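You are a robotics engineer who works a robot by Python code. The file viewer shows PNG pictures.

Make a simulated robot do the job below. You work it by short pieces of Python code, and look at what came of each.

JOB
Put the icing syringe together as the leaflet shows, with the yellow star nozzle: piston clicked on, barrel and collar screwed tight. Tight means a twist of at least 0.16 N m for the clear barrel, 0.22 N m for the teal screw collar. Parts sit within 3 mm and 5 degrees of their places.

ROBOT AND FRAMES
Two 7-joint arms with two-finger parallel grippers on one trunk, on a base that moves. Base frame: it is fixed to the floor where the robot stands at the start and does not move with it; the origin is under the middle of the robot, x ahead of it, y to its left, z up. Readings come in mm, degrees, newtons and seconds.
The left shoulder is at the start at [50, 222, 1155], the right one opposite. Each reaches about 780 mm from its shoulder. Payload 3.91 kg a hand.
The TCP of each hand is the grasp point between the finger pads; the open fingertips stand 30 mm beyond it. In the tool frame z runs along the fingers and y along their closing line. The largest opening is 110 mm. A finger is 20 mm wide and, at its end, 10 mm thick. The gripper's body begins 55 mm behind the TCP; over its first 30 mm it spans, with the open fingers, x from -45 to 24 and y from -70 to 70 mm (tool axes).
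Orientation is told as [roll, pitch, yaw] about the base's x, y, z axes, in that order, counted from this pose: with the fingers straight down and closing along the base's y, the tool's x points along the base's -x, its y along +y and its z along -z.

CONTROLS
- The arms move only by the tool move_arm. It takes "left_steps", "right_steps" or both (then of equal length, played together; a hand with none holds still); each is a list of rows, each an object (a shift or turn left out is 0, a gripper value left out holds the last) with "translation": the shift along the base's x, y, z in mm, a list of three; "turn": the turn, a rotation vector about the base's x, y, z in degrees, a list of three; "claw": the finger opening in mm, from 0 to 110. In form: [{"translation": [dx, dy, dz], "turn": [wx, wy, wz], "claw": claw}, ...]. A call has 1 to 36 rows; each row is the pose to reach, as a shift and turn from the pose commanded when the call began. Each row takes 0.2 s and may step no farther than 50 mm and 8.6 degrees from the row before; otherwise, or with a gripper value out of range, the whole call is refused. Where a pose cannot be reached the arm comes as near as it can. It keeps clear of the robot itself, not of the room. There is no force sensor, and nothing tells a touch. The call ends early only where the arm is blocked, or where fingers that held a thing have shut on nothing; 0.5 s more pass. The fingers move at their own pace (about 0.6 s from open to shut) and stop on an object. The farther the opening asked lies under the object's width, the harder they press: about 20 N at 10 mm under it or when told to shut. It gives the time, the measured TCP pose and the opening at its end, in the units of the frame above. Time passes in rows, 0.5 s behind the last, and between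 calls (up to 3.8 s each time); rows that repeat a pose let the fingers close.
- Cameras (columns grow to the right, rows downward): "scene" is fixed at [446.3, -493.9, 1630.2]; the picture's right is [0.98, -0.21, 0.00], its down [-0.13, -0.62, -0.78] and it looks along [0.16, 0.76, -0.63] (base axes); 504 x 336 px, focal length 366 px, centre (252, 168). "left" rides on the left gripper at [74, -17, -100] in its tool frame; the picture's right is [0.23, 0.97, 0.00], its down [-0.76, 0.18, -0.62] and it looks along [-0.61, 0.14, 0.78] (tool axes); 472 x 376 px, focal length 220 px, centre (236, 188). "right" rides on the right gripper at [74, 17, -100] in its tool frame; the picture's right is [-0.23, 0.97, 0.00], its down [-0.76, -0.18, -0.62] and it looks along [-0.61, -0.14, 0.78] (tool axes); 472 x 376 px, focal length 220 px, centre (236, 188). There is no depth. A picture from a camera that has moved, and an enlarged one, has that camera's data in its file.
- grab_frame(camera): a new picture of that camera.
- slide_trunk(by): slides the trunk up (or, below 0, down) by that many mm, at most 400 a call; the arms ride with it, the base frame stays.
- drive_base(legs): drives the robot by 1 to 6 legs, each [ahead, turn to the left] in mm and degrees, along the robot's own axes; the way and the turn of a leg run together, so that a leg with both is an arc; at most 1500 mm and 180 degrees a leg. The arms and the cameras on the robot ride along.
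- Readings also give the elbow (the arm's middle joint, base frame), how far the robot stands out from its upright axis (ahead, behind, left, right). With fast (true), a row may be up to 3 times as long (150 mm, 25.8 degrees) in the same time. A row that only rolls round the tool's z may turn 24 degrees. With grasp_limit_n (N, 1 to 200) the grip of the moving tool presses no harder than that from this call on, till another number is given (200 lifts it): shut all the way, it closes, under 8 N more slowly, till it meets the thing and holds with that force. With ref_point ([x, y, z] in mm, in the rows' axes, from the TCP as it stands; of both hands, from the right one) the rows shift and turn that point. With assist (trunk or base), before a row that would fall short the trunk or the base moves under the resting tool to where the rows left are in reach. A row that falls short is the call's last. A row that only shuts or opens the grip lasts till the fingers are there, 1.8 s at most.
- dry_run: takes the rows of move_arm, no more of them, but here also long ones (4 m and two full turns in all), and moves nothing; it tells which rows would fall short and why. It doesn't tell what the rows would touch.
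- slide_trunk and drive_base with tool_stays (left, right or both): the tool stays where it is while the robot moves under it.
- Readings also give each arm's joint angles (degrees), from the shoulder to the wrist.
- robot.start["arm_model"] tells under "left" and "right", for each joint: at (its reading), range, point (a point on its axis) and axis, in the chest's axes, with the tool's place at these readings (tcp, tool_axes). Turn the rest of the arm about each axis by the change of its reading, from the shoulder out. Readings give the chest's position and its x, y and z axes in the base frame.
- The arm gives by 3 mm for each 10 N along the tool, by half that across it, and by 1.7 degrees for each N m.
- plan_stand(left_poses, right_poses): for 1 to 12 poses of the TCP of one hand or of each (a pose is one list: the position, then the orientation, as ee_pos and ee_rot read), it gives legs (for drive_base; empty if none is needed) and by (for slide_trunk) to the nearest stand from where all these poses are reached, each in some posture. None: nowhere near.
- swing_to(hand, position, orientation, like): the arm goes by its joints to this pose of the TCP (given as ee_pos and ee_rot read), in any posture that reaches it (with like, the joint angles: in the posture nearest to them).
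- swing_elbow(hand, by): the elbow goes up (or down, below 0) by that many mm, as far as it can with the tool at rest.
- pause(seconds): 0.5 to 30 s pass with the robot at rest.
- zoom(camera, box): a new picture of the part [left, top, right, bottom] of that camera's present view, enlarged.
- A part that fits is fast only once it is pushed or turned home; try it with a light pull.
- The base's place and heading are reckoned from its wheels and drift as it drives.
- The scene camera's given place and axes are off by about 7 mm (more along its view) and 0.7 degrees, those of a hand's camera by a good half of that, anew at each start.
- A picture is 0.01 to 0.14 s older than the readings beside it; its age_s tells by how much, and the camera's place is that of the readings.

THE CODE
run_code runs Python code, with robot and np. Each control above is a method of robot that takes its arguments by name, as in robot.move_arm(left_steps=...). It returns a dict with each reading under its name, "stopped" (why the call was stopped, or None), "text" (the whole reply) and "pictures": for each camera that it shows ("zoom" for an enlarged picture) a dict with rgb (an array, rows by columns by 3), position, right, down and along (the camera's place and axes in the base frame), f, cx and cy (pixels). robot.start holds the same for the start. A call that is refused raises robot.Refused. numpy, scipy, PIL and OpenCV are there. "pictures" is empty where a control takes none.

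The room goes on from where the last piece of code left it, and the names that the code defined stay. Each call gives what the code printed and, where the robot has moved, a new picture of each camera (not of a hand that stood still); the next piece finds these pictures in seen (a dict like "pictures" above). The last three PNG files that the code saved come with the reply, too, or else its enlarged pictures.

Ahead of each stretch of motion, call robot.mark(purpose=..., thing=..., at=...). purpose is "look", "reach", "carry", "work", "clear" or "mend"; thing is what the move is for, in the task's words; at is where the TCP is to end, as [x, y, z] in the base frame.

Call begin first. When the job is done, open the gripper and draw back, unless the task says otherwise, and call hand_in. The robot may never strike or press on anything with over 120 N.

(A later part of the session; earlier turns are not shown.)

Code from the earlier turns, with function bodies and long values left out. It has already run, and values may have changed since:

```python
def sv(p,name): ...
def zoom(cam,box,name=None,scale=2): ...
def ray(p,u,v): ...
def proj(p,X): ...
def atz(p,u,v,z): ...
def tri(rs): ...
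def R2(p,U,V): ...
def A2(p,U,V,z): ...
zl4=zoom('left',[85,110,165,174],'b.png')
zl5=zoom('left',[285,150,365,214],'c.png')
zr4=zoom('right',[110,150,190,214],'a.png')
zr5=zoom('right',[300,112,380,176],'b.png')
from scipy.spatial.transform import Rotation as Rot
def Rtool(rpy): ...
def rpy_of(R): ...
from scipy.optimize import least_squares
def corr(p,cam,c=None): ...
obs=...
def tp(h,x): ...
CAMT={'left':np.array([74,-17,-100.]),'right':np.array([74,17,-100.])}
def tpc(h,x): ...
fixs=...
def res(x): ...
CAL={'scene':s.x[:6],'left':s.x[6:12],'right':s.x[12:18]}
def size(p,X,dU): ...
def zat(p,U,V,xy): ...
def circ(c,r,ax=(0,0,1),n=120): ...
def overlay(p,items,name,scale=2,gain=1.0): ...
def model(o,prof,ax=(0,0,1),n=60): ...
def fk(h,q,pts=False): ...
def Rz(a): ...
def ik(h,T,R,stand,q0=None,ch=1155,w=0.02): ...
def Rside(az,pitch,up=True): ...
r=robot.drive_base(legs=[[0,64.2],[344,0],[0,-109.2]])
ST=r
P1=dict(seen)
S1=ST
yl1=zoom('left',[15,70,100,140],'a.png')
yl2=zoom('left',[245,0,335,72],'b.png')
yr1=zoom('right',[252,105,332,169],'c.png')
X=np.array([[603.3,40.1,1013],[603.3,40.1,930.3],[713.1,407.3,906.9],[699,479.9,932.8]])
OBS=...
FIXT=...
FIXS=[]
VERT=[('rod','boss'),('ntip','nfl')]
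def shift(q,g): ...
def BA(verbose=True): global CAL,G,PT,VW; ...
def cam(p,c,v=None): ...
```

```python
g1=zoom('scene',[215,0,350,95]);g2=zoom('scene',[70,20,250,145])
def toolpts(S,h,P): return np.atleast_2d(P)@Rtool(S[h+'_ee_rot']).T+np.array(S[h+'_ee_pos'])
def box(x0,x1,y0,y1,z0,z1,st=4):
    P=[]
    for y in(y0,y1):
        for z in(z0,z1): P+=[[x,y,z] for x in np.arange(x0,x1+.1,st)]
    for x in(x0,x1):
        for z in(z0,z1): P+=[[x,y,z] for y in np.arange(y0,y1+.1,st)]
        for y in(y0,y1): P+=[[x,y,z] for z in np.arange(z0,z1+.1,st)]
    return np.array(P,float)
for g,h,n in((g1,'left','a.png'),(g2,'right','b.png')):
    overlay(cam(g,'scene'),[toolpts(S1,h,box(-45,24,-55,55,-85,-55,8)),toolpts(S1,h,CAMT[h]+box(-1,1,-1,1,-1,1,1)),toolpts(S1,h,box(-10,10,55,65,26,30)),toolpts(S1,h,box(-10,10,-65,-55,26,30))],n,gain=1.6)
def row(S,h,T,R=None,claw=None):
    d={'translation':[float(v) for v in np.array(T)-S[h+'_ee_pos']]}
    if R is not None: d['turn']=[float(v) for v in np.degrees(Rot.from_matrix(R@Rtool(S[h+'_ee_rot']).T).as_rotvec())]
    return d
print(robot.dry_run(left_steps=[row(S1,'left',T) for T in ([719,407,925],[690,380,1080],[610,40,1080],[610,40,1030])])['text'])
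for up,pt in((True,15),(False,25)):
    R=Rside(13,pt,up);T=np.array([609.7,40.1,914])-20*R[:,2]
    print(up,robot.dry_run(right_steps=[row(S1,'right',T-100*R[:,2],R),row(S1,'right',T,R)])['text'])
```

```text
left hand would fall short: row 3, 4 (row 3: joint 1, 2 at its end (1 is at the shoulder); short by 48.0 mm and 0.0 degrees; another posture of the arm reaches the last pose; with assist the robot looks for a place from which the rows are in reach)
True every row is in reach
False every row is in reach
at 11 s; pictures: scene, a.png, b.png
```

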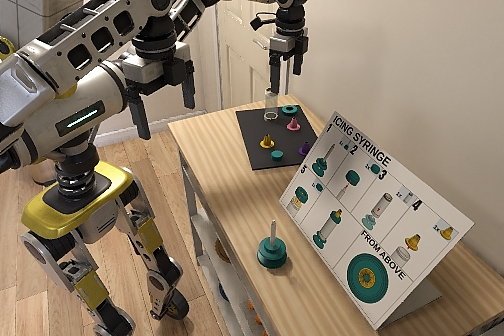

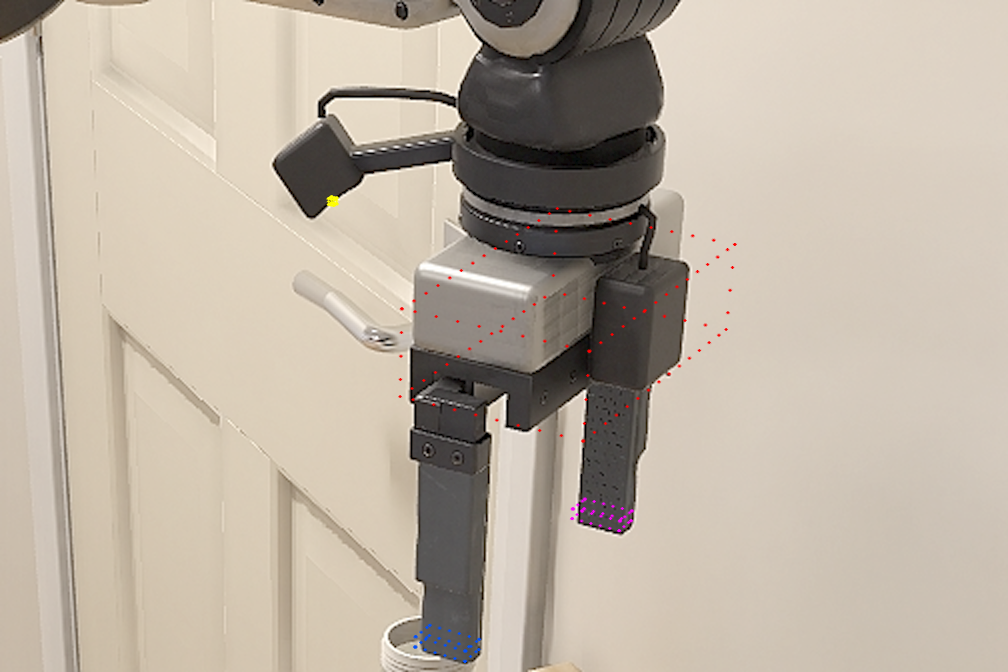

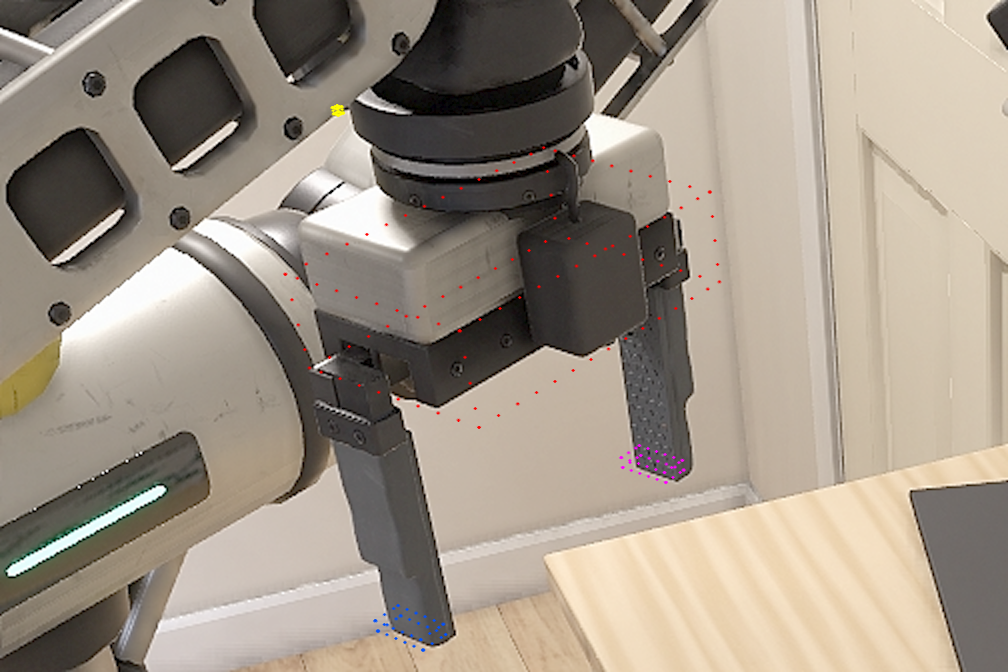

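```python
STAND=(148.5,307.5,-44);CH=1214.5
def fkw(h,q):
    T,R,P=fk(h,q,True);Rb=Rz(STAND[2]);o=np.array([STAND[0],STAND[1],CH]);return Rb@T+o,Rb@R,P@Rb.T+o
qn=np.array(S1['left_joint angles']);print(fkw('left',qn)[0],fkw('right',S1['right_joint angles'])[0])
for T in ([716,410,1020],[716,410,1060]):
  for q0 in ([95,90,-95,110,90,-85,14],[70,80,-70,110,90,-85,14]):
    qt,e,el=ik('left',T,Rtool([0,0,-44]),STAND,q0,CH);print(T,qt,e,el)
    for s_ in np.linspace(0,1,9):
        t,R,P=fkw('left',qn+(qt-qn)*s_);print('   ',t,R[:,2],P[5],P[3])
```

```text
[ 713.69  342.19 1219.95] [ 413.97   94.37 1296.12]
[716, 410, 1020] [ 95.  93. -95. 108.  90. -89.  14.] 0.0 [ 548.  645. 1213.]
    [ 713.69  342.19 1219.95] [ 0.  0. -1.] [ 713.48  342.06 1409.95] [ 544.42  573.93 1378.04]
    [ 727.09  397.38 1208.1 ] [ 0.03 -0.   -1.  ] [ 721.25  397.71 1398.01] [ 527.23  608.84 1364.29]
    [ 732.1   440.53 1184.58] [ 0.03 -0.01 -1.  ] [ 725.9   443.01 1374.46] [ 514.57  637.06 1342.16]
    [ 731.76  467.46 1152.62] [ 0.02 -0.03 -1.  ] [ 728.5   473.33 1342.5 ] [ 507.63  657.19 1314.78]
    [ 728.65  476.99 1117.17] [-0.01 -0.05 -1.  ] [ 729.76  486.37 1306.94] [ 506.85  668.61 1285.61]
    [ 724.57  470.88 1083.34] [-0.03 -0.06 -1.  ] [ 729.65  482.57 1272.92] [ 511.92  671.61 1258.14]
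    [ 720.57  453.18 1055.17] [-0.04 -0.06 -1.  ] [ 727.53  464.89 1244.68] [ 521.82  667.26 1235.47]
    [ 717.41  429.09 1034.98] [-0.03 -0.05 -1.  ] [ 722.66  438.04 1224.7 ] [ 534.92  657.34 1220.  ]
    [ 715.84  403.92 1023.42] [ 0.01 -0.02 -1.  ] [ 714.69  407.41 1213.39] [ 549.26  644.04 1213.21]
[716, 410, 1020] [ 69.  93. -71. 108.  91. -88.  14.] 0.0 [ 548.  645. 1220.]
    [ 713.69  342.19 1219.95] [ 0.  0. -1.] [ 713.48  342.06 1409.95] [ 544.42  573.93 1378.04]
    [ 725.91  386.82 1204.76] [ 0.02  0.   -1.  ] [ 721.61  386.31 1394.71] [ 532.88  602.66 1364.21]
    [ 731.78  422.47 1181.85] [ 0.03  0.   -1.  ] [ 727.    422.47 1371.78] [ 524.34  626.37 1344.99]
    [ 733.    446.64 1153.13] [ 0.02 -0.01 -1.  ] [ 730.12  447.9  1343.11] [ 519.45  644.22 1322.12]
    [ 731.13  458.31 1121.42] [-0.   -0.01 -1.  ] [ 731.33  461.09 1311.4 ] [ 518.56  655.76 1297.49]
    [ 727.39  457.92 1089.73] [-0.02 -0.02 -1.  ] [ 730.67  461.86 1279.66] [ 521.64  660.93 1273.12]
    [ 722.64  447.23 1060.8 ] [-0.03 -0.02 -1.  ] [ 727.9   451.38 1250.68] [ 528.37  660.06 1250.9 ]
    [ 717.52  428.89 1036.63] [-0.03 -0.02 -1.  ] [ 722.64  431.9  1226.54] [ 538.09  653.87 1232.54]
    [ 712.56  406.01 1018.39] [-0.01 -0.   -1.  ] [ 714.56  406.42 1208.38] [ 549.91  643.34 1219.44]
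[716, 410, 1060] [ 98.  93. -91. 107.  92. -97.  15.] 0.0 [ 550.  644. 1215.]
    [ 713.69  342.19 1219.95] [ 0.  0. -1.] [ 713.48  342.06 1409.95] [ 544.42  573.93 1378.04]
    [ 724.73  397.95 1212.67] [ 0.03 -0.   -1.  ] [ 719.56  398.25 1402.59] [ 526.44  609.47 1364.52]
    [ 727.88  441.43 1193.44] [ 0.03 -0.01 -1.  ] [ 723.05  444.11 1383.35] [ 513.23  638.14 1342.26]
    [ 726.44  468.75 1165.69] [ 0.01 -0.03 -1.  ] [ 725.24  475.06 1355.58] [ 506.05  658.46 1314.57]
    [ 723.12  478.93 1134.51] [-0.02 -0.05 -1.  ] [ 726.86  488.81 1324.22] [ 505.35  669.82 1285.13]
    [ 719.65  473.87 1105.09] [-0.04 -0.06 -1.  ] [ 727.79  485.75 1294.54] [ 510.75  672.55 1257.61]
    [ 716.98  457.59 1081.47] [-0.05 -0.06 -1.  ] [ 727.16  468.75 1270.87] [ 521.11  667.83 1235.26]
    [ 715.6   435.2  1066.01] [-0.04 -0.04 -1.  ] [ 723.89  442.37 1255.69] [ 534.65  657.57 1220.52]
    [ 715.98  411.82 1059.44] [-0.01 -0.   -1.  ] [ 717.27  411.88 1249.43] [ 549.21  644.09 1214.83]
[716, 410, 1060] [ 73.  93. -67. 107.  93. -96.  15.] 0.0 [ 549.  644. 1221.]
    [ 713.69  342.19 1219.95] [ 0.  0. -1.] [ 713.48  342.06 1409.95] [ 544.42  573.93 1378.04]
    [ 723.61  387.4  1210.06] [ 0.02  0.   -1.  ] [ 719.66  387.12 1400.02] [ 531.86  603.53 1364.54]
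    [ 727.74  423.37 1192.15] [ 0.02 -0.   -1.  ] [ 723.67  424.   1382.11] [ 522.57  627.87 1345.26]
    [ 728.01  447.77 1168.32] [ 0.01 -0.01 -1.  ] [ 726.16  450.08 1358.3 ] [ 517.26  646.07 1322.12]
    [ 726.08  459.74 1141.49] [-0.01 -0.02 -1.  ] [ 727.56  463.86 1331.44] [ 516.3   657.66 1297.21]
    [ 723.19  459.86 1114.79] [-0.02 -0.03 -1.  ] [ 727.83  465.13 1304.66] [ 519.64  662.61 1272.73]
    [ 720.12  449.95 1091.01] [-0.03 -0.03 -1.  ] [ 726.61  455.04 1280.84] [ 526.86  661.33 1250.75]
    [ 717.34  432.65 1072.23] [-0.03 -0.02 -1.  ] [ 723.25  435.77 1262.11] [ 537.19  654.63 1233.09]
    [ 715.21  410.98 1059.62] [-0.01  0.   -1.  ] [ 717.15  410.25 1249.61] [ 549.56  643.64 1221.2 ]
at 11 s; pictures: none, as the robot has not moved
```

```python
robot.mark(purpose='reach',thing='piston',at=[718.7,407.5,923])
r=robot.swing_to(hand='left',position=[718.5,407.5,995],orientation=[0,0,-44],like=[93,93,-97,107,89,-85,14]);print(r['text']);S2=r
CMD={'left':[np.array([718.5,407.5,995.]),Rtool([0,0,-44])],'right':[np.array([414.0,94.7,1295.7]),Rtool([0.1,0,-44.0])]}
print(robot.dry_run(left_steps=[row(S2,'left',T) for T in ([719,407,925],[690,380,1060],[610,40,1080],[610,40,1030],[610,40,1150],[680,350,1100],[758,643,1000],[838,670,922])])['text'])
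```

```text
time_s: 14.7
left_ee_pos: [717.7, 407.3, 994.9]
left_ee_rot: [-0.2, 0.1, -43.8]
left_grip_width: 109.9
left_joint angles: [72.8, 92.2, -78.4, 106.6, 89.2, -84.5, 14.7]
left_elbow: [552.0, 642.4, 1214.6]
right_ee_pos: [413.6, 95.4, 1296.2]
right_ee_rot: [0.1, -0.1, -44.0]
right_grip_width: 110.0
right_joint angles: [125.4, 6.4, -79.2, 80.8, -56.0, 107.7, -96.7]
right_elbow: [194.4, -61.3, 1387.8]
trunk travel left (down, up): [-456.0, 26.0]
robot x, y, heading: [147.1, 306.7, -43.8]
stands out: [386.0, 293.0, 575.0, 297.0]
chest position: [149.0, 308.2, 1211.1]
chest axes: [[0.7195, -0.6945, 0.0001], [0.6945, 0.7195, 0.0], [0.0, 0.0001, 1.0]]
every row is in reach
at 15 s; pictures: scene, left
```

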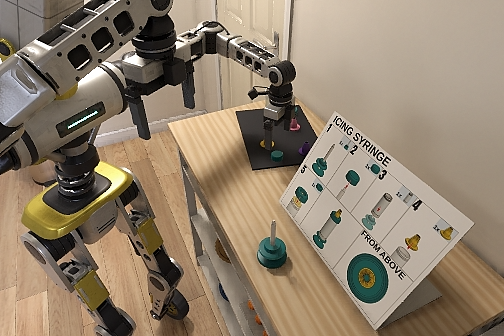

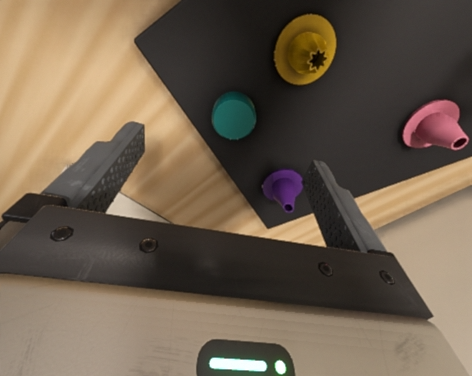

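```python
P2=dict(seen)
xl1=zoom('left',[194,83,274,147],'a.png')
xl2=zoom('left',[255,8,355,90],'b.png')
xs1=zoom('scene',[240,110,324,166],'c.png')
print(2*proj(cam(xl1,'left'),PT['pis']),2*proj(cam(xl2,'left'),[PT['ntip'],PT['nfl']]))
print(2*proj(cam(xs1,'scene'),toolpts(S2,'left',[[10,55,30],[-10,55,30],[-10,-55,30]])))
print(Rtool(S2['left_ee_rot']).T@(np.array(P2['left']['position'])-S2['left_ee_pos']))
```

```text
[[448.99 445.2 ]] [[581.32 484.88]
 [460.69 410.17]]
[[515.02 238.12]
 [581.   259.96]
 [377.63 469.46]]
[ 72.36 -16.23 -99.12]
at 15 s; pictures: a.png, b.png, c.png
```

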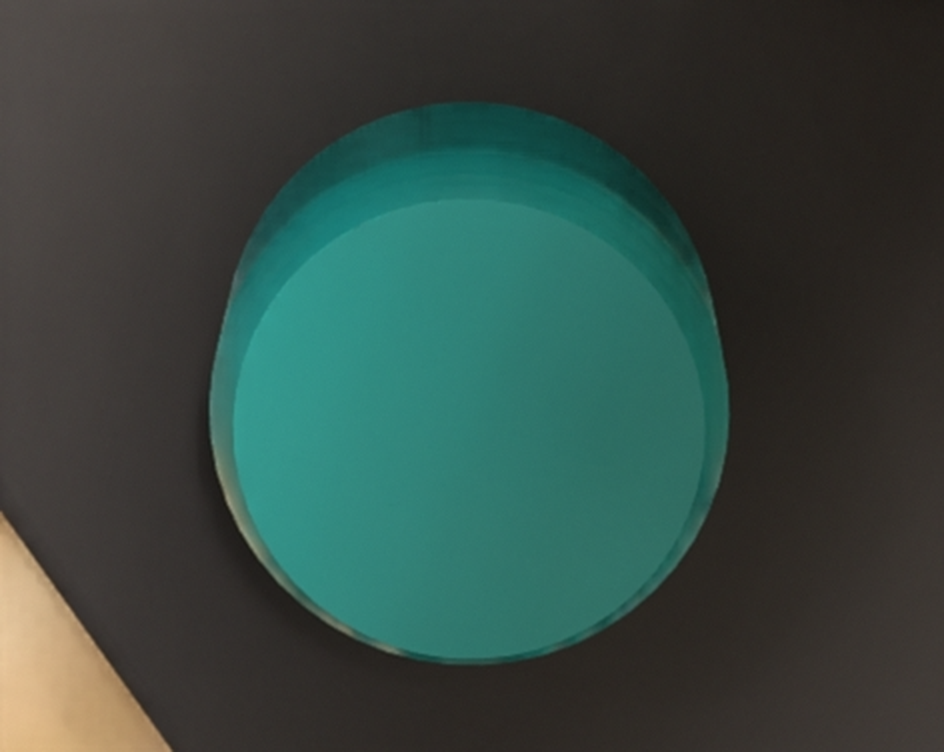

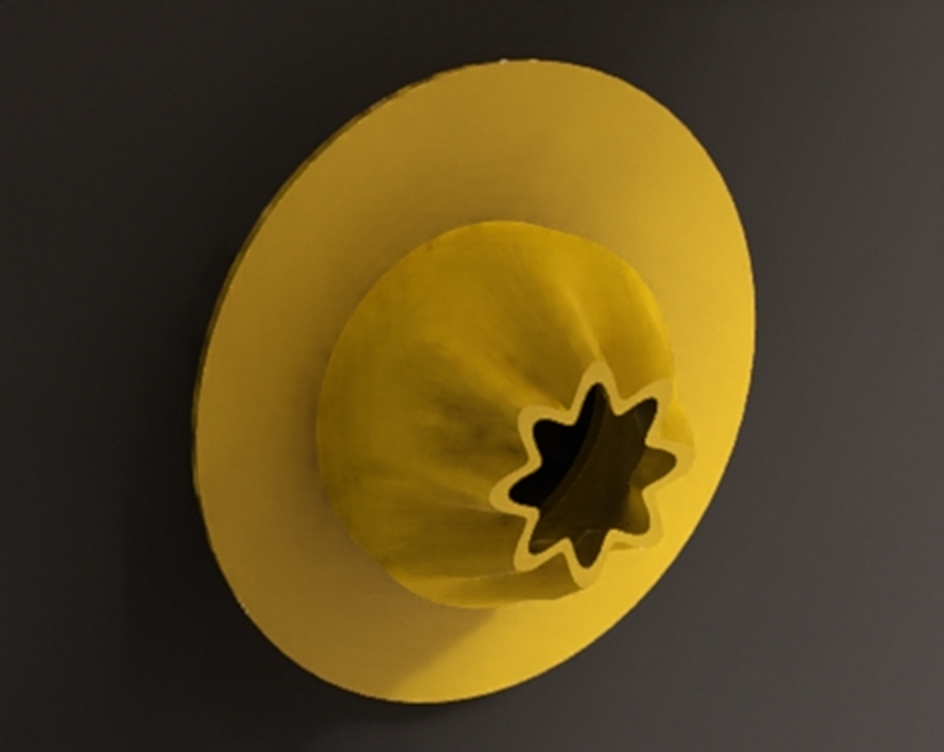

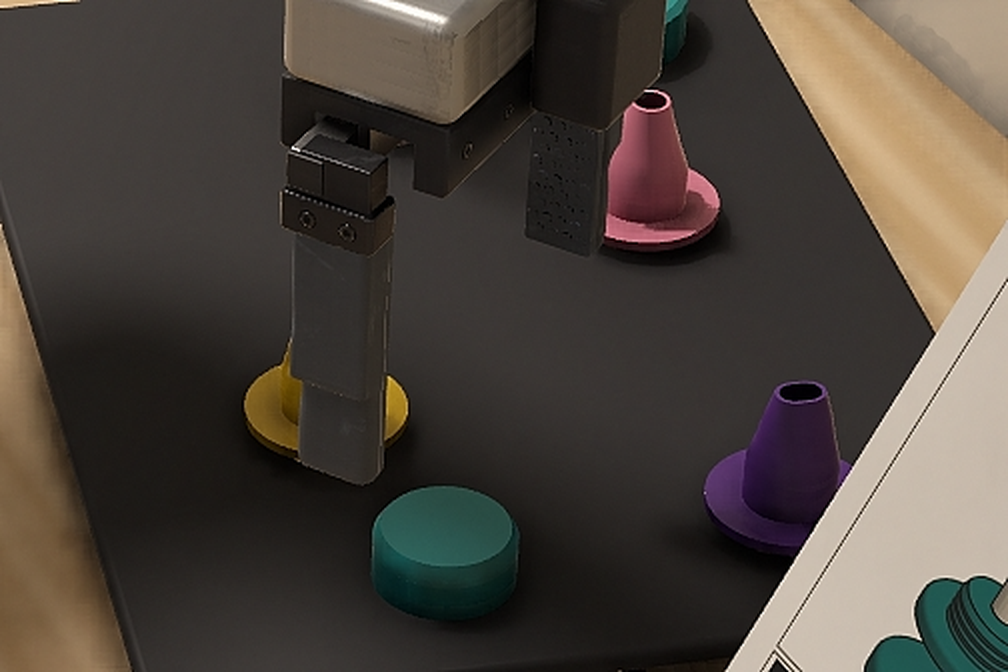

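```python
def fitc(P):
    P=np.array(P);A=np.c_[2*P[:,:2],np.ones(len(P))];s=np.linalg.lstsq(A,(P[:,:2]**2).sum(1),rcond=None)[0]
    r=np.sqrt(s[2]+s[0]**2+s[1]**2);return np.array([s[0],s[1],P[0,2]]),r,np.abs(np.linalg.norm(P[:,:2]-s[:2],axis=1)-r).max()
def cc(q,pts,z):
    c,r,e=fitc([A2(q,U,V,z) for U,V in pts]);print('circle',c,round(r,2),round(e,2));return tuple(2*proj(q,c)[0])
OBS+=[('pis','left',xl1,*cc(cam(xl1,'left'),[(470,199),(234,425),(705,430),(470,658)],906.5),'2'),
      ('ntip','left',xl2,593,475,'2'),
      ('nfl','left',xl2,*cc(cam(xl2,'left'),[(525,61),(756,315),(425,703),(197,440),(250,243),(246,610)],897.5),'2')]
FIXS+=[(toolpts(S2,'left',[10,55,30])[0],xs1,526,236),(toolpts(S2,'left',[-10,55,30])[0],xs1,589,257),(toolpts(S2,'left',[-10,-55,30])[0],xs1,385,471),
       (toolpts(S1,'left',[10,55,30])[0],g1,579,524),(toolpts(S1,'left',[-10,55,30])[0],g1,624,534),
       (toolpts(S1,'right',[10,55,30])[0],g2,638,467),(toolpts(S1,'right',[-10,55,30])[0],g2,678,482)]
BA()
overlay(cam(xl1,'left','2'),model(PT['pis'],[(17.5,0),(19.5,-2),(19.5,-16)]),'a.png',gain=1.3)
overlay(cam(xs1,'scene'),model(PT['pis'],[(17.5,0),(19.5,-2),(19.5,-16)],n=30),'b.png',gain=1.6)
```

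```text
circle [719.3  408.92 906.5 ] 17.39 0.01
circle [704.18 480.82 897.5 ] 22.61 0.11
cost 29.92566598132255 G [ 1.32 -1.68  0.24] [1.08 1.77 0.14]
scene [-1.28 -0.29 -4.44 -0.78 -0.13  0.13] [2.12 1.7  2.74 0.1  0.11 0.12]
left [ 3.5  -0.74  2.06 -0.2   0.03 -0.16] [0.5  0.38 0.37 0.13 0.16 0.1 ]
right [ 2.08 -2.19  1.72 -0.16  0.15  0.07] [0.35 0.43 0.39 0.15 0.11 0.1 ]
boss [608.99  39.78 927.93] [0.89 0.93 1.27]
mat [630.22 369.7  885.84] [0.76 0.88 1.25]
nfl [703.06 481.16 895.92] [0.62 0.87 1.29]
ntip [702.98 481.21 930.96] [0.61 0.86 1.23]
pis [718.38 408.54 904.89] [0.62 0.68 1.09]
rod [ 609.04   39.79 1011.07] [0.87 0.91 1.02]
tab [374.24 699.08 884.48] [1.58 3.22 3.19]
[('pis', 'left', '0', array([1.1, 1.9]))]
at 15 s; pictures: a.png, b.png
```

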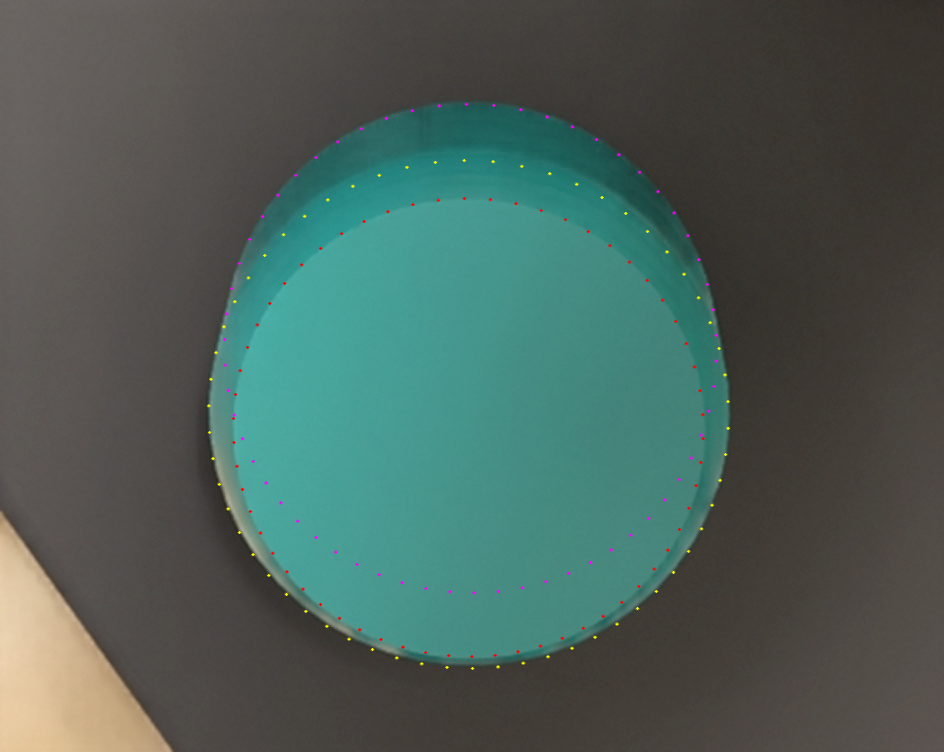

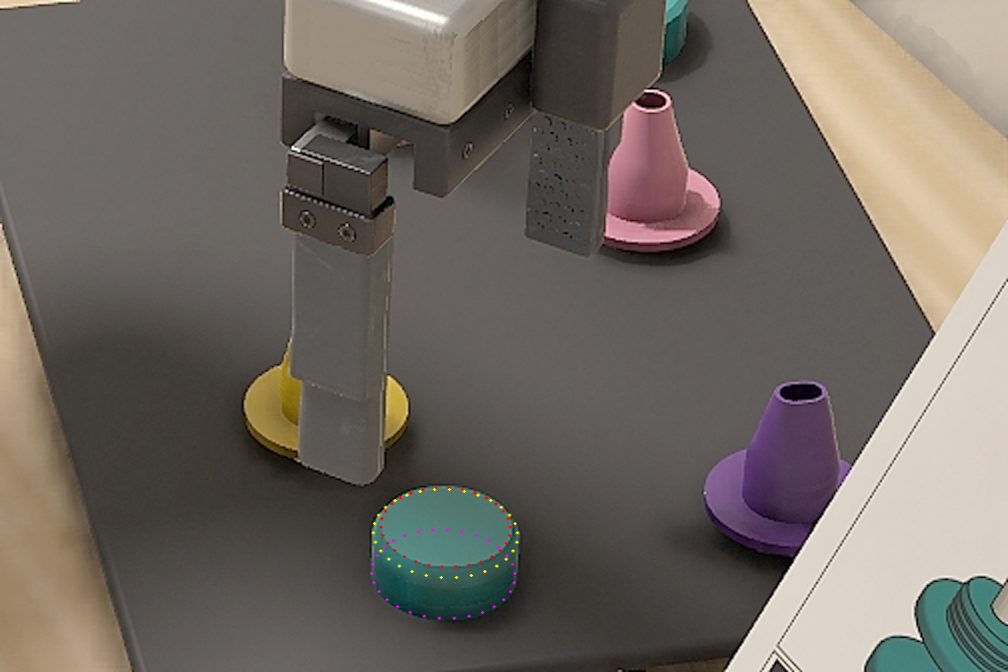

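```python
from scipy.interpolate import CubicSpline, PchipInterpolator
def ease(n):
    t=np.arange(1,n+1)/n; return .35*t+.65*(3*t*t-2*t**3)
def slerp(Ra,Rb,s): return Rot.from_rotvec(Rot.from_matrix(Rb@Ra.T).as_rotvec()*s).as_matrix()@Ra
def bez(P,s):
    P=[np.array(p,float) for p in P]
    def f(t):
        Q=P
        while len(Q)>1: Q=[a+(b-a)*t for a,b in zip(Q,Q[1:])]
        return Q[0]
    ts=np.linspace(0,1,200);X=np.array([f(t) for t in ts]);L=np.r_[0,np.cumsum(np.linalg.norm(np.diff(X,axis=0),axis=1))]
    if L[-1]<1e-6: return [P[0]]*len(s)
    return [f(np.interp(x*L[-1],L,ts)) for x in s]
def path(h,ctrl,n,R=None,claw=None,rs=1.0,dyaw=None):
    s=ease(n);T=bez([CMD[h][0]]+list(ctrl),s);Ra=CMD[h][1]
    if dyaw is not None: Rs=[Rz(dyaw*min(1,x/rs))@Ra for x in s]
    else: Rs=[Ra if R is None else slerp(Ra,R,min(1,x/rs)) for x in s]
    return [(t,r,claw) for t,r in zip(T,Rs)]
def rows(h,L):
    out=[]
    for T,R,c in L:
        d={'translation':[float(v) for v in np.array(T)-CMD[h][0]],'turn':[float(v) for v in np.degrees(Rot.from_matrix(R@CMD[h][1].T).as_rotvec())]}
        if c is not None: d['claw']=float(c)
        out.append(d)
    return out
LOG=[]
def rep(r):
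    for h in('left','right'):
        e=np.degrees(Rot.from_matrix(Rtool(r[h+'_ee_rot'])@CMD[h][1].T).as_rotvec())
        print(h,'cmd',CMD[h][0],'dpos',np.array(r[h+'_ee_pos'])-CMD[h][0],'drot',e,'grip',r[h+'_grip_width'],'q',r[h+'_joint angles'])
    print('t',r['time_s'],'stopped',r['stopped'],'chest',r['chest position'])
def go(left=None,right=None,dry=False,**kw):
    global S
    a={h+'_steps':rows(h,L) for h,L in(('left',left),('right',right)) if L}
    if dry: print(robot.dry_run(**a)['text']);return
    r=robot.move_arm(**a,**kw)
    for h,L in(('left',left),('right',right)):
        if L: CMD[h]=[np.array(L[-1][0],float),L[-1][1]]
    S=r;LOG.append(({h:[CMD[h][0].copy(),CMD[h][1].copy()] for h in CMD},{k:v for k,v in r.items() if k!='pictures'}));rep(r)
    if r['stopped'] or 'short' in r['text']: print(r['text'])
    return r
RR=Rside(10,17);BC=np.array([609.0,39.8,913.]);TR=BC-20*RR[:,2]
n=27
Lr=path('right',[[430,60,1050],TR-130*RR[:,2],TR-70*RR[:,2]],n,R=RR,claw=90,rs=.92)
Ll=path('left',[[718.6,408.5,960],[718.6,408.5,920.5]],10,claw=58);Ll=[(CMD['left'][0],CMD['left'][1],None)]*(n-10)+Ll
go(Ll,Lr,dry=True)
for T,R,c in Lr[::3]: print(T,R[:,2],T+R@CAMT['right'],T-190*R[:,2])
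```

```text
every row is in reach
[ 414.4    93.83 1289.62] [ 0.01  0.03 -1.  ] [ 374.06  156.13 1390.9 ] [ 412.66   88.92 1479.55]
[ 416.53   89.49 1260.43] [ 0.06  0.14 -0.99] [ 381.25  145.03 1367.37] [ 405.56   62.98 1448.25]
[ 420.25   82.64 1218.16] [ 0.16  0.28 -0.95] [ 389.97  126.14 1331.98] [ 390.71   28.57 1397.89]
[ 426.03   73.39 1167.17] [ 0.31  0.41 -0.86] [ 397.58  100.01 1286.53] [ 367.75   -5.27 1330.01]
[ 434.51   62.04 1111.89] [ 0.49  0.48 -0.72] [ 402.54   69.55 1233.08] [ 340.75  -29.31 1249.6 ]
[ 446.57   49.27 1056.85] [ 0.68  0.46 -0.57] [ 405.67   39.39 1175.15] [ 317.52  -38.08 1165.55]
[ 463.3    36.53 1006.88] [ 0.83  0.36 -0.43] [ 410.23   14.33 1118.49] [ 306.19  -32.12 1088.76]
[485.69  26.61 967.51] [ 0.92  0.23 -0.33] [ 420.44   -1.83 1070.94] [ 311.23  -16.26 1029.35]
[511.23  23.49 944.91] [ 0.94  0.17 -0.29] [ 441.31   -6.1  1044.91] [ 332.29   -8.06 1000.46]
at 15 s; pictures: scene
```

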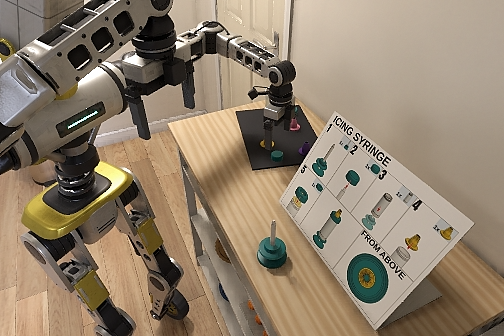

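```python
robot.mark(purpose='reach',thing='piston (left hand) and the syringe base with its rod (right hand)',at=[718.6,408.5,920.5])
S3=go(Ll,Lr)
```

```text
left cmd [718.6 408.5 920.5] dpos [ 0.3 -0.4 -0.5] drot [-0.14  0.14  0.2 ] grip 58.1 q [65.7, 89.1, -84.9, 103.3, 85.2, -71.3, 15.2]
right cmd [524.24  24.85 939.31] dpos [ 0.46  0.15 -0.21] drot [-0.02  0.3   0.1 ] grip 90.1 q [30.2, 24.0, -58.7, 101.7, -152.5, 24.7, 11.0]
t 20.5 stopped None chest [149.0, 308.2, 1211.3]
at 21 s; pictures: scene, right, left
```

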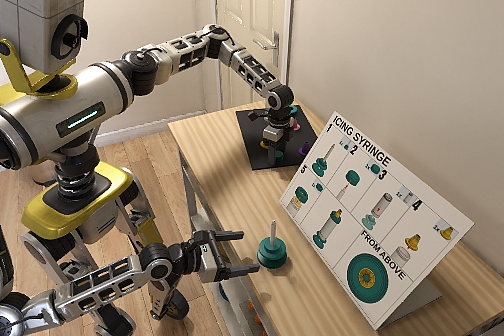

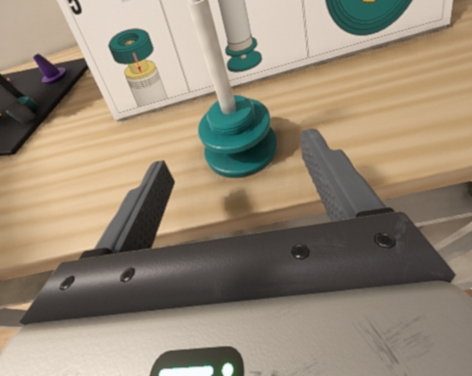

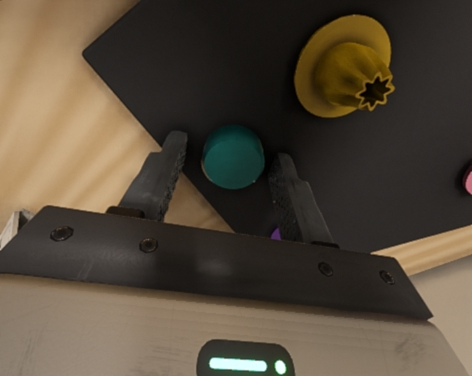

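```python
P3=dict(seen)
wl1=zoom('left',[183,117,283,197]);wl2=zoom('left',[275,10,415,122]);wr1=zoom('right',[180,88,296,180]);wr2=zoom('right',[150,0,276,100])
ws1=zoom('scene',[236,120,320,176]);ws2=zoom('scene',[210,215,300,280])
overlay(cam(wl1,'left'),model(PT['pis'],[(17.5,0),(19.5,-16)]),'a.png',gain=1.6)
prof=[(36,-47),(36,-41),(32,-18),(32,-13),(20,-11),(18.5,0),(5.7,0),(5.7,74),(2.5,83)]
overlay(cam(wr1,'right'),model(PT['boss'],prof),'b.png',gain=1.3)
overlay(cam(wr2,'right'),model(PT['boss'],prof),'c.png',gain=1)
```

```text
at 21 s; pictures: a.png, b.png, c.png
```

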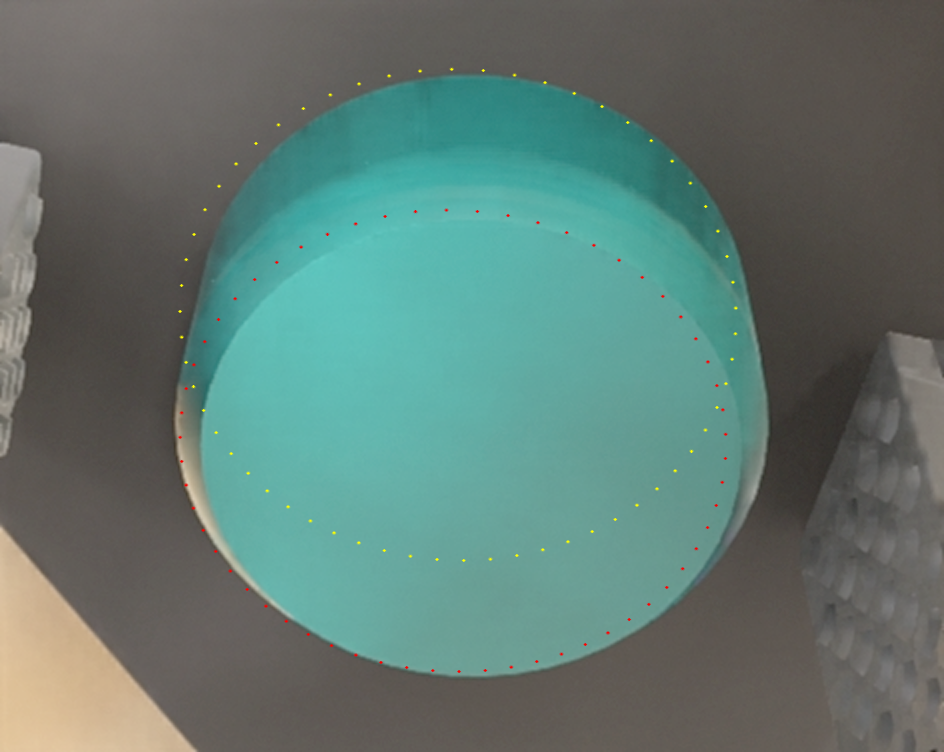

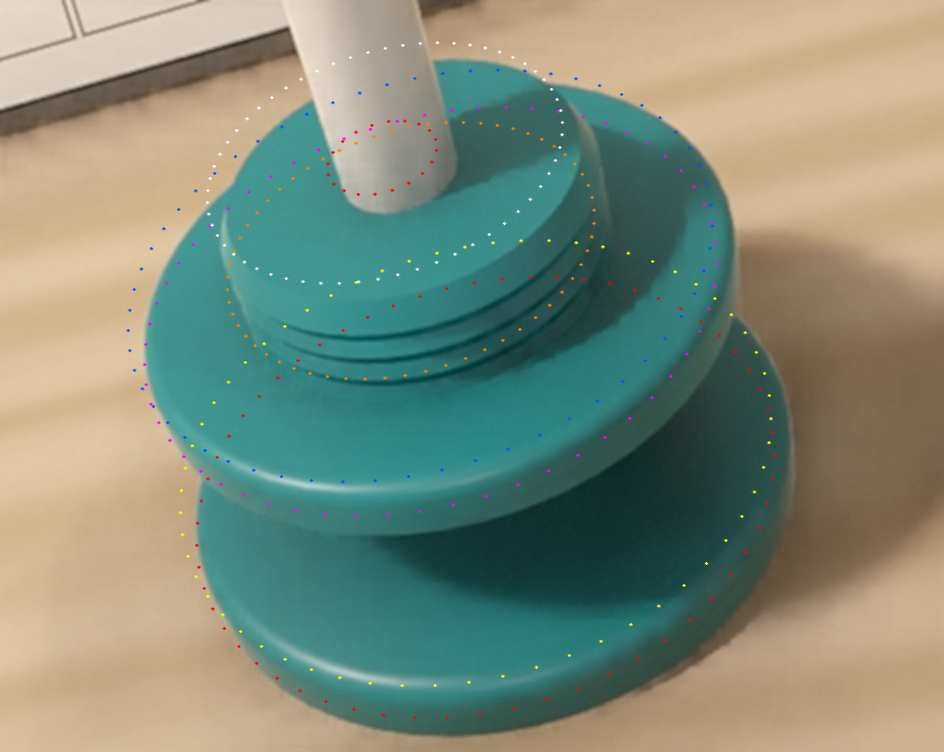

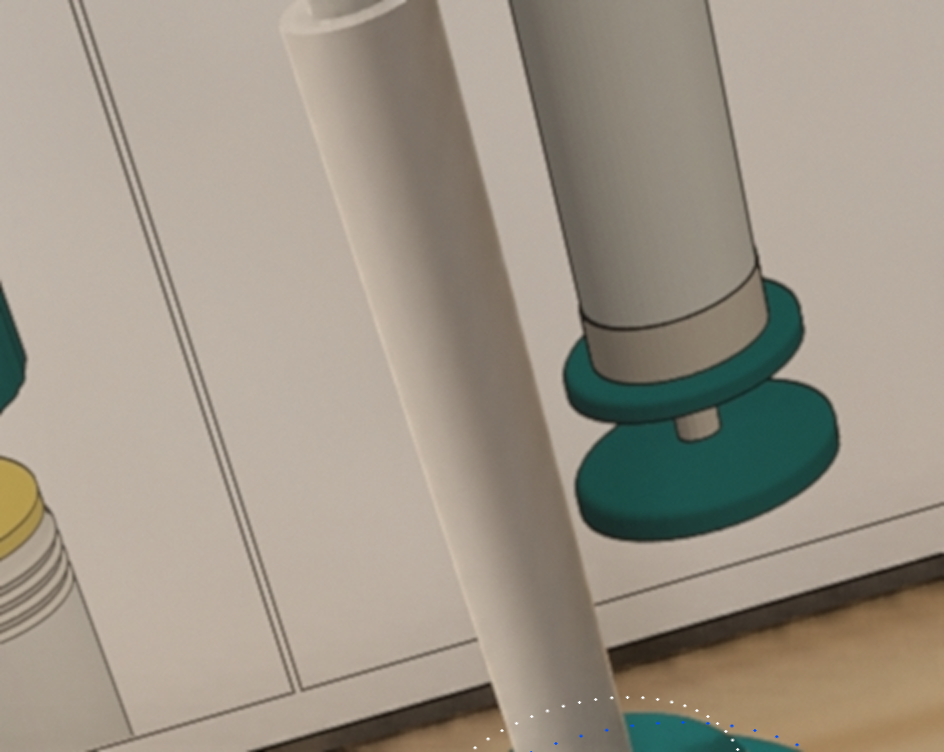

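```python
def pads(S,h):
    w=S[h+'_grip_width']/2;return toolpts(S,h,[[x,y,30] for x in(10,-10) for y in (w,-w)])
overlay(cam(ws1,'scene'),[pads(S3,'left')],'a.png',gain=1.8)
overlay(cam(ws2,'scene'),[pads(S3,'right')],'b.png',gain=1.5)
overlay(cam(wl2,'left'),[PT['ntip'],circ(PT['nfl'],22.8)],'c.png',gain=1.3)
print(2*proj(cam(ws2,'scene'),pads(S3,'right')))
```

```text
[[546.57 492.46]
 [398.59 193.66]
 [520.88 552.9 ]
 [376.48 253.3 ]]
at 21 s; pictures: a.png, b.png, c.png
```

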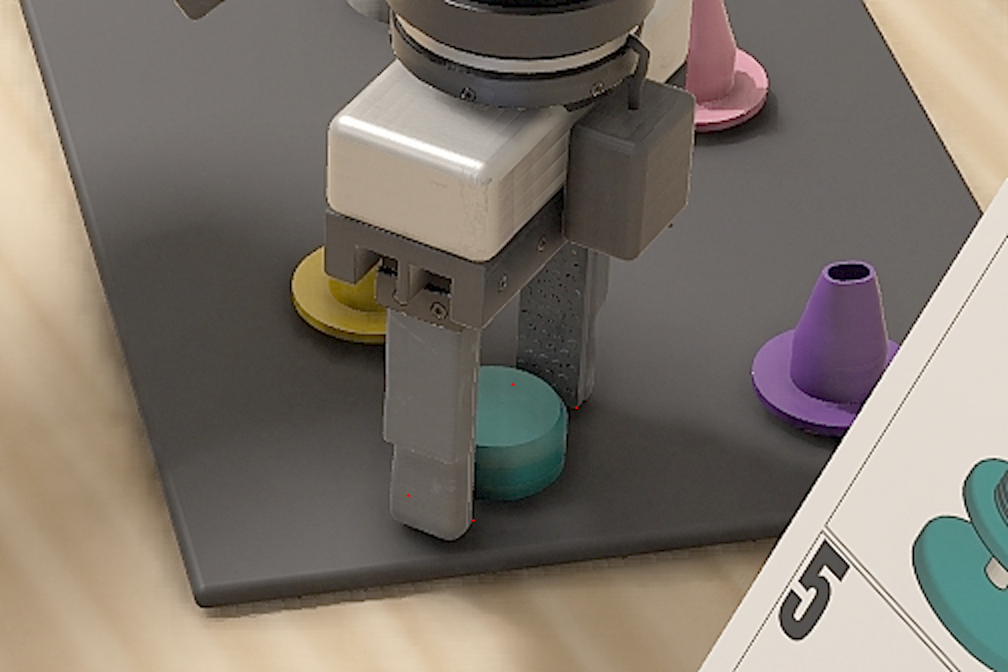

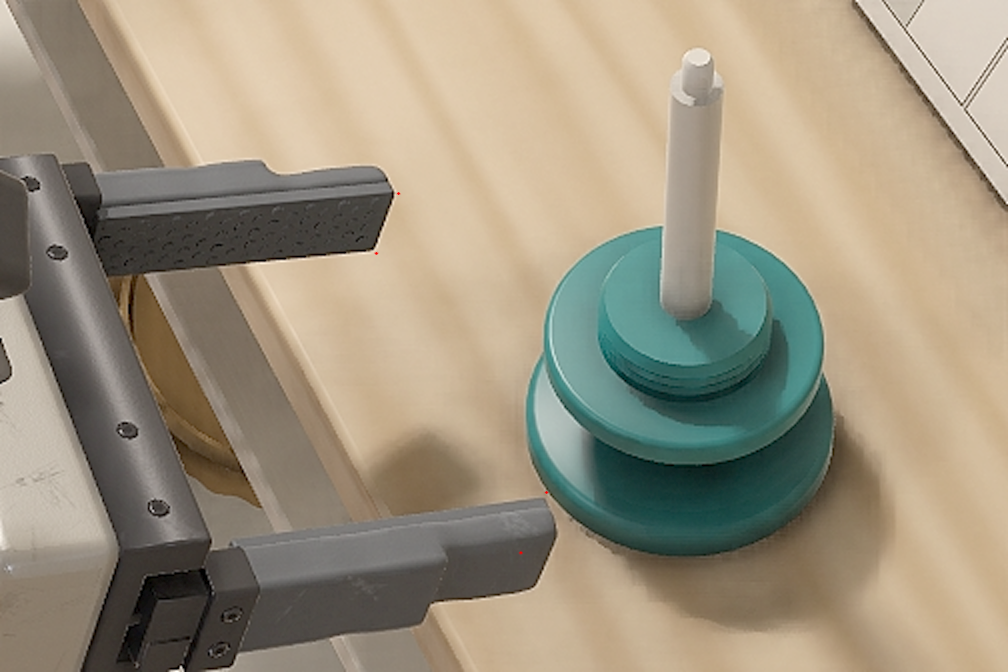

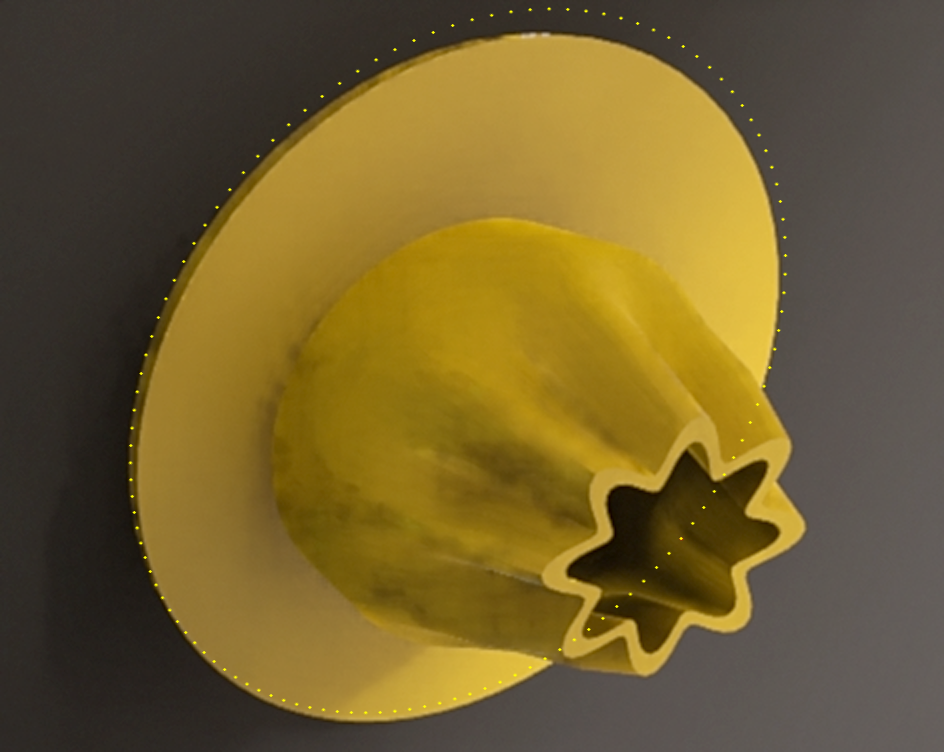

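```python
def fixpos(p,h,S_,cmd=None,w=2):
    if 'raw' not in p: p['raw']=np.array(p['position'],float)
    R=Rtool(S_[h+'_ee_rot']);L=[np.array(S_[h+'_ee_pos']),p['raw']-R@CAMT[h]]
    if cmd is not None: L+=[np.array(cmd,float)]*w
    p['T']=np.mean(L,0);p['R']=R;p['position']=p['T']+R@CAMT[h];return p
for p in(wl1,wl2): fixpos(p,'left',S3,CMD['left'][0]);print(p['position']-p['raw'])
for p in(wr1,wr2): fixpos(p,'right',S3,CMD['right'][0]);print(p['position']-p['raw'])
for p in(xl1,xl2): fixpos(p,'left',S2,[718.5,407.5,995]);print(p['position']-p['raw'])
for p in(yl1,yl2): fixpos(p,'left',S1,fkw('left',S1['left_joint angles'])[0],1)
fixpos(yr1,'right',S1,[414.0,94.7,1295.9],1)
OBS+=[('pis','left',wl1,*cc(cam(wl1,'left'),[(470,218),(202,440),(741,455),(470,676)],904.9),'3'),
      ('ntip','left',wl2,673,551,'3'),
      ('nfl','left',wl2,*cc(cam(wl2,'left'),[(550,36),(779,280),(365,722),(137,470),(184,305),(450,55)],895.9),'3'),
      ('boss','right',wr1,*cc(cam(wr1,'right'),[(460,60),(580,145),(340,301),(227,220)],927.9),'3')]
pr=pads(S3,'right');FIXS+=[(pr[1],ws2,394,192),(pr[3],ws2,373,251)]
BA()
```

```text
[-1.    1.33  1.12]
[-1.    1.33  1.12]
[0.34 0.78 1.07]
[0.34 0.78 1.07]
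[-0.88  0.53  0.72]
[-0.88  0.53  0.72]
circle [718.98 410.25 904.9 ] 17.56 0.06
circle [703.7  482.64 895.9 ] 22.67 0.24
circle [607.67  38.7  927.9 ] 18.35 0.03
cost 30.820777799422657 G [ 0.82 -2.52  0.33] [0.86 1.34 0.12]
scene [-0.98 -0.72 -5.94 -0.81 -0.11  0.11] [1.99 1.62 1.92 0.1  0.11 0.11]
left [ 2.94 -0.79  2.11 -0.22  0.22 -0.13] [0.43 0.35 0.36 0.12 0.13 0.09]
right [ 2.15 -2.24  1.72 -0.18  0.12  0.05] [0.34 0.39 0.39 0.13 0.1  0.1 ]
boss [609.66  39.75 926.77] [0.65 0.54 0.78]
mat [630.42 370.4  884.65] [0.71 0.71 0.98]
nfl [703.36 482.51 894.67] [0.55 0.63 0.96]
ntip [703.26 482.58 929.3 ] [0.54 0.62 0.84]
pis [718.76 409.37 903.96] [0.51 0.49 0.75]
rod [ 609.69   39.79 1010.3 ] [0.64 0.54 0.69]
tab [373.17 701.59 882.09] [1.17 3.01 2.97]
[('pis', 'left', '0', array([0.8, 2.1]))]
at 21 s; pictures: none, as the robot has not moved
```

```python
BC=np.array([609.6,39.5,911.]);TR=BC-20*RR[:,2]
robot.mark(purpose='reach',thing='syringe base (right hand steadies it) and piston (left hand)',at=[float(v) for v in TR])
Lr=path('right',[TR],6,claw=78);Lr+=[(TR,RR,52)]*3
TL=np.array([718.5,409.7,920.0]);Ll=path('left',[TL],6,claw=50);Ll+=[(TL,CMD['left'][1],27)]*3
S4=go(Ll,Lr)
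```

```text
left cmd [718.5 409.7 920. ] dpos [ 0.1 -0.8  0. ] drot [-0.14  0.14  0.2 ] grip 38.4 q [65.6, 89.6, -84.8, 103.6, 85.3, -71.3, 15.0]
right cmd [590.76  36.18 916.85] dpos [-0.66 -0.38  1.35] drot [-0.09  0.19  0.01] grip 64.6 q [34.9, 11.8, -60.1, 83.7, -148.4, 20.2, 4.0]
t 23.0 stopped None chest [147.8, 308.5, 1211.8]
at 23 s; pictures: scene, right, left
```

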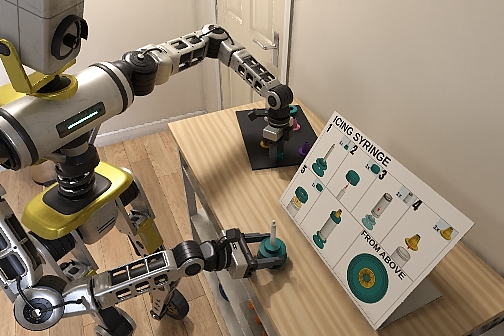

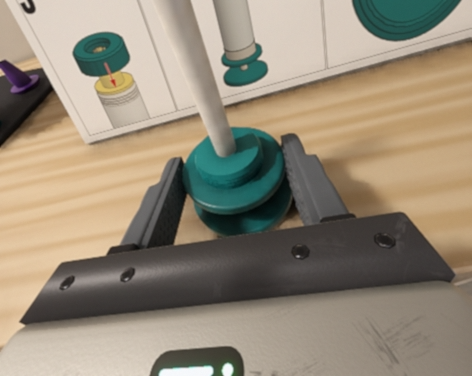

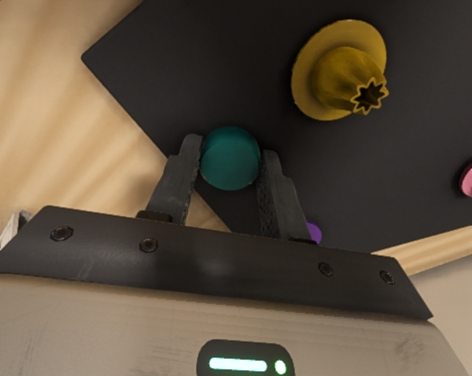

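```python
vl0=fixpos(zoom('left',[183,117,283,197]),'left',S4,CMD['left'][0])
robot.mark(purpose='carry',thing='piston',at=[609.7,39.7,1092])
S5=go(path('left',[[718,410,1080],[660,330,1110],[609.7,39.7,1125],[609.7,39.7,1092]],18))
vl1=fixpos(zoom('left',[178,40,298,136],'a.png'),'left',S5,CMD['left'][0])
vl2=fixpos(zoom('left',[183,117,283,197],'b.png'),'left',S5,CMD['left'][0])
vs1=zoom('scene',[235,215,315,271],'c.png')
print(2*proj(cam(vl1,'left'),[PT['rod'],PT['boss']]))
```

```text
left cmd [ 609.7   39.7 1092. ] dpos [ 0.  -0.1 -1.2] drot [-0.14  0.14  0.2 ] grip 38.4 q [91.8, 25.9, -79.3, 77.0, 89.2, -101.5, 51.4]
right cmd [590.76  36.18 916.85] dpos [-0.76 -0.48  1.25] drot [-0.12  0.18 -0.09] grip 64.6 q [34.9, 11.8, -60.3, 83.7, -148.6, 20.1, 4.3]
t 27.1 stopped None chest [147.8, 308.5, 1211.9]
[[425.22 664.91]
 [434.05 436.32]]
at 27 s; pictures: scene, left, a.png, b.png, c.png
```

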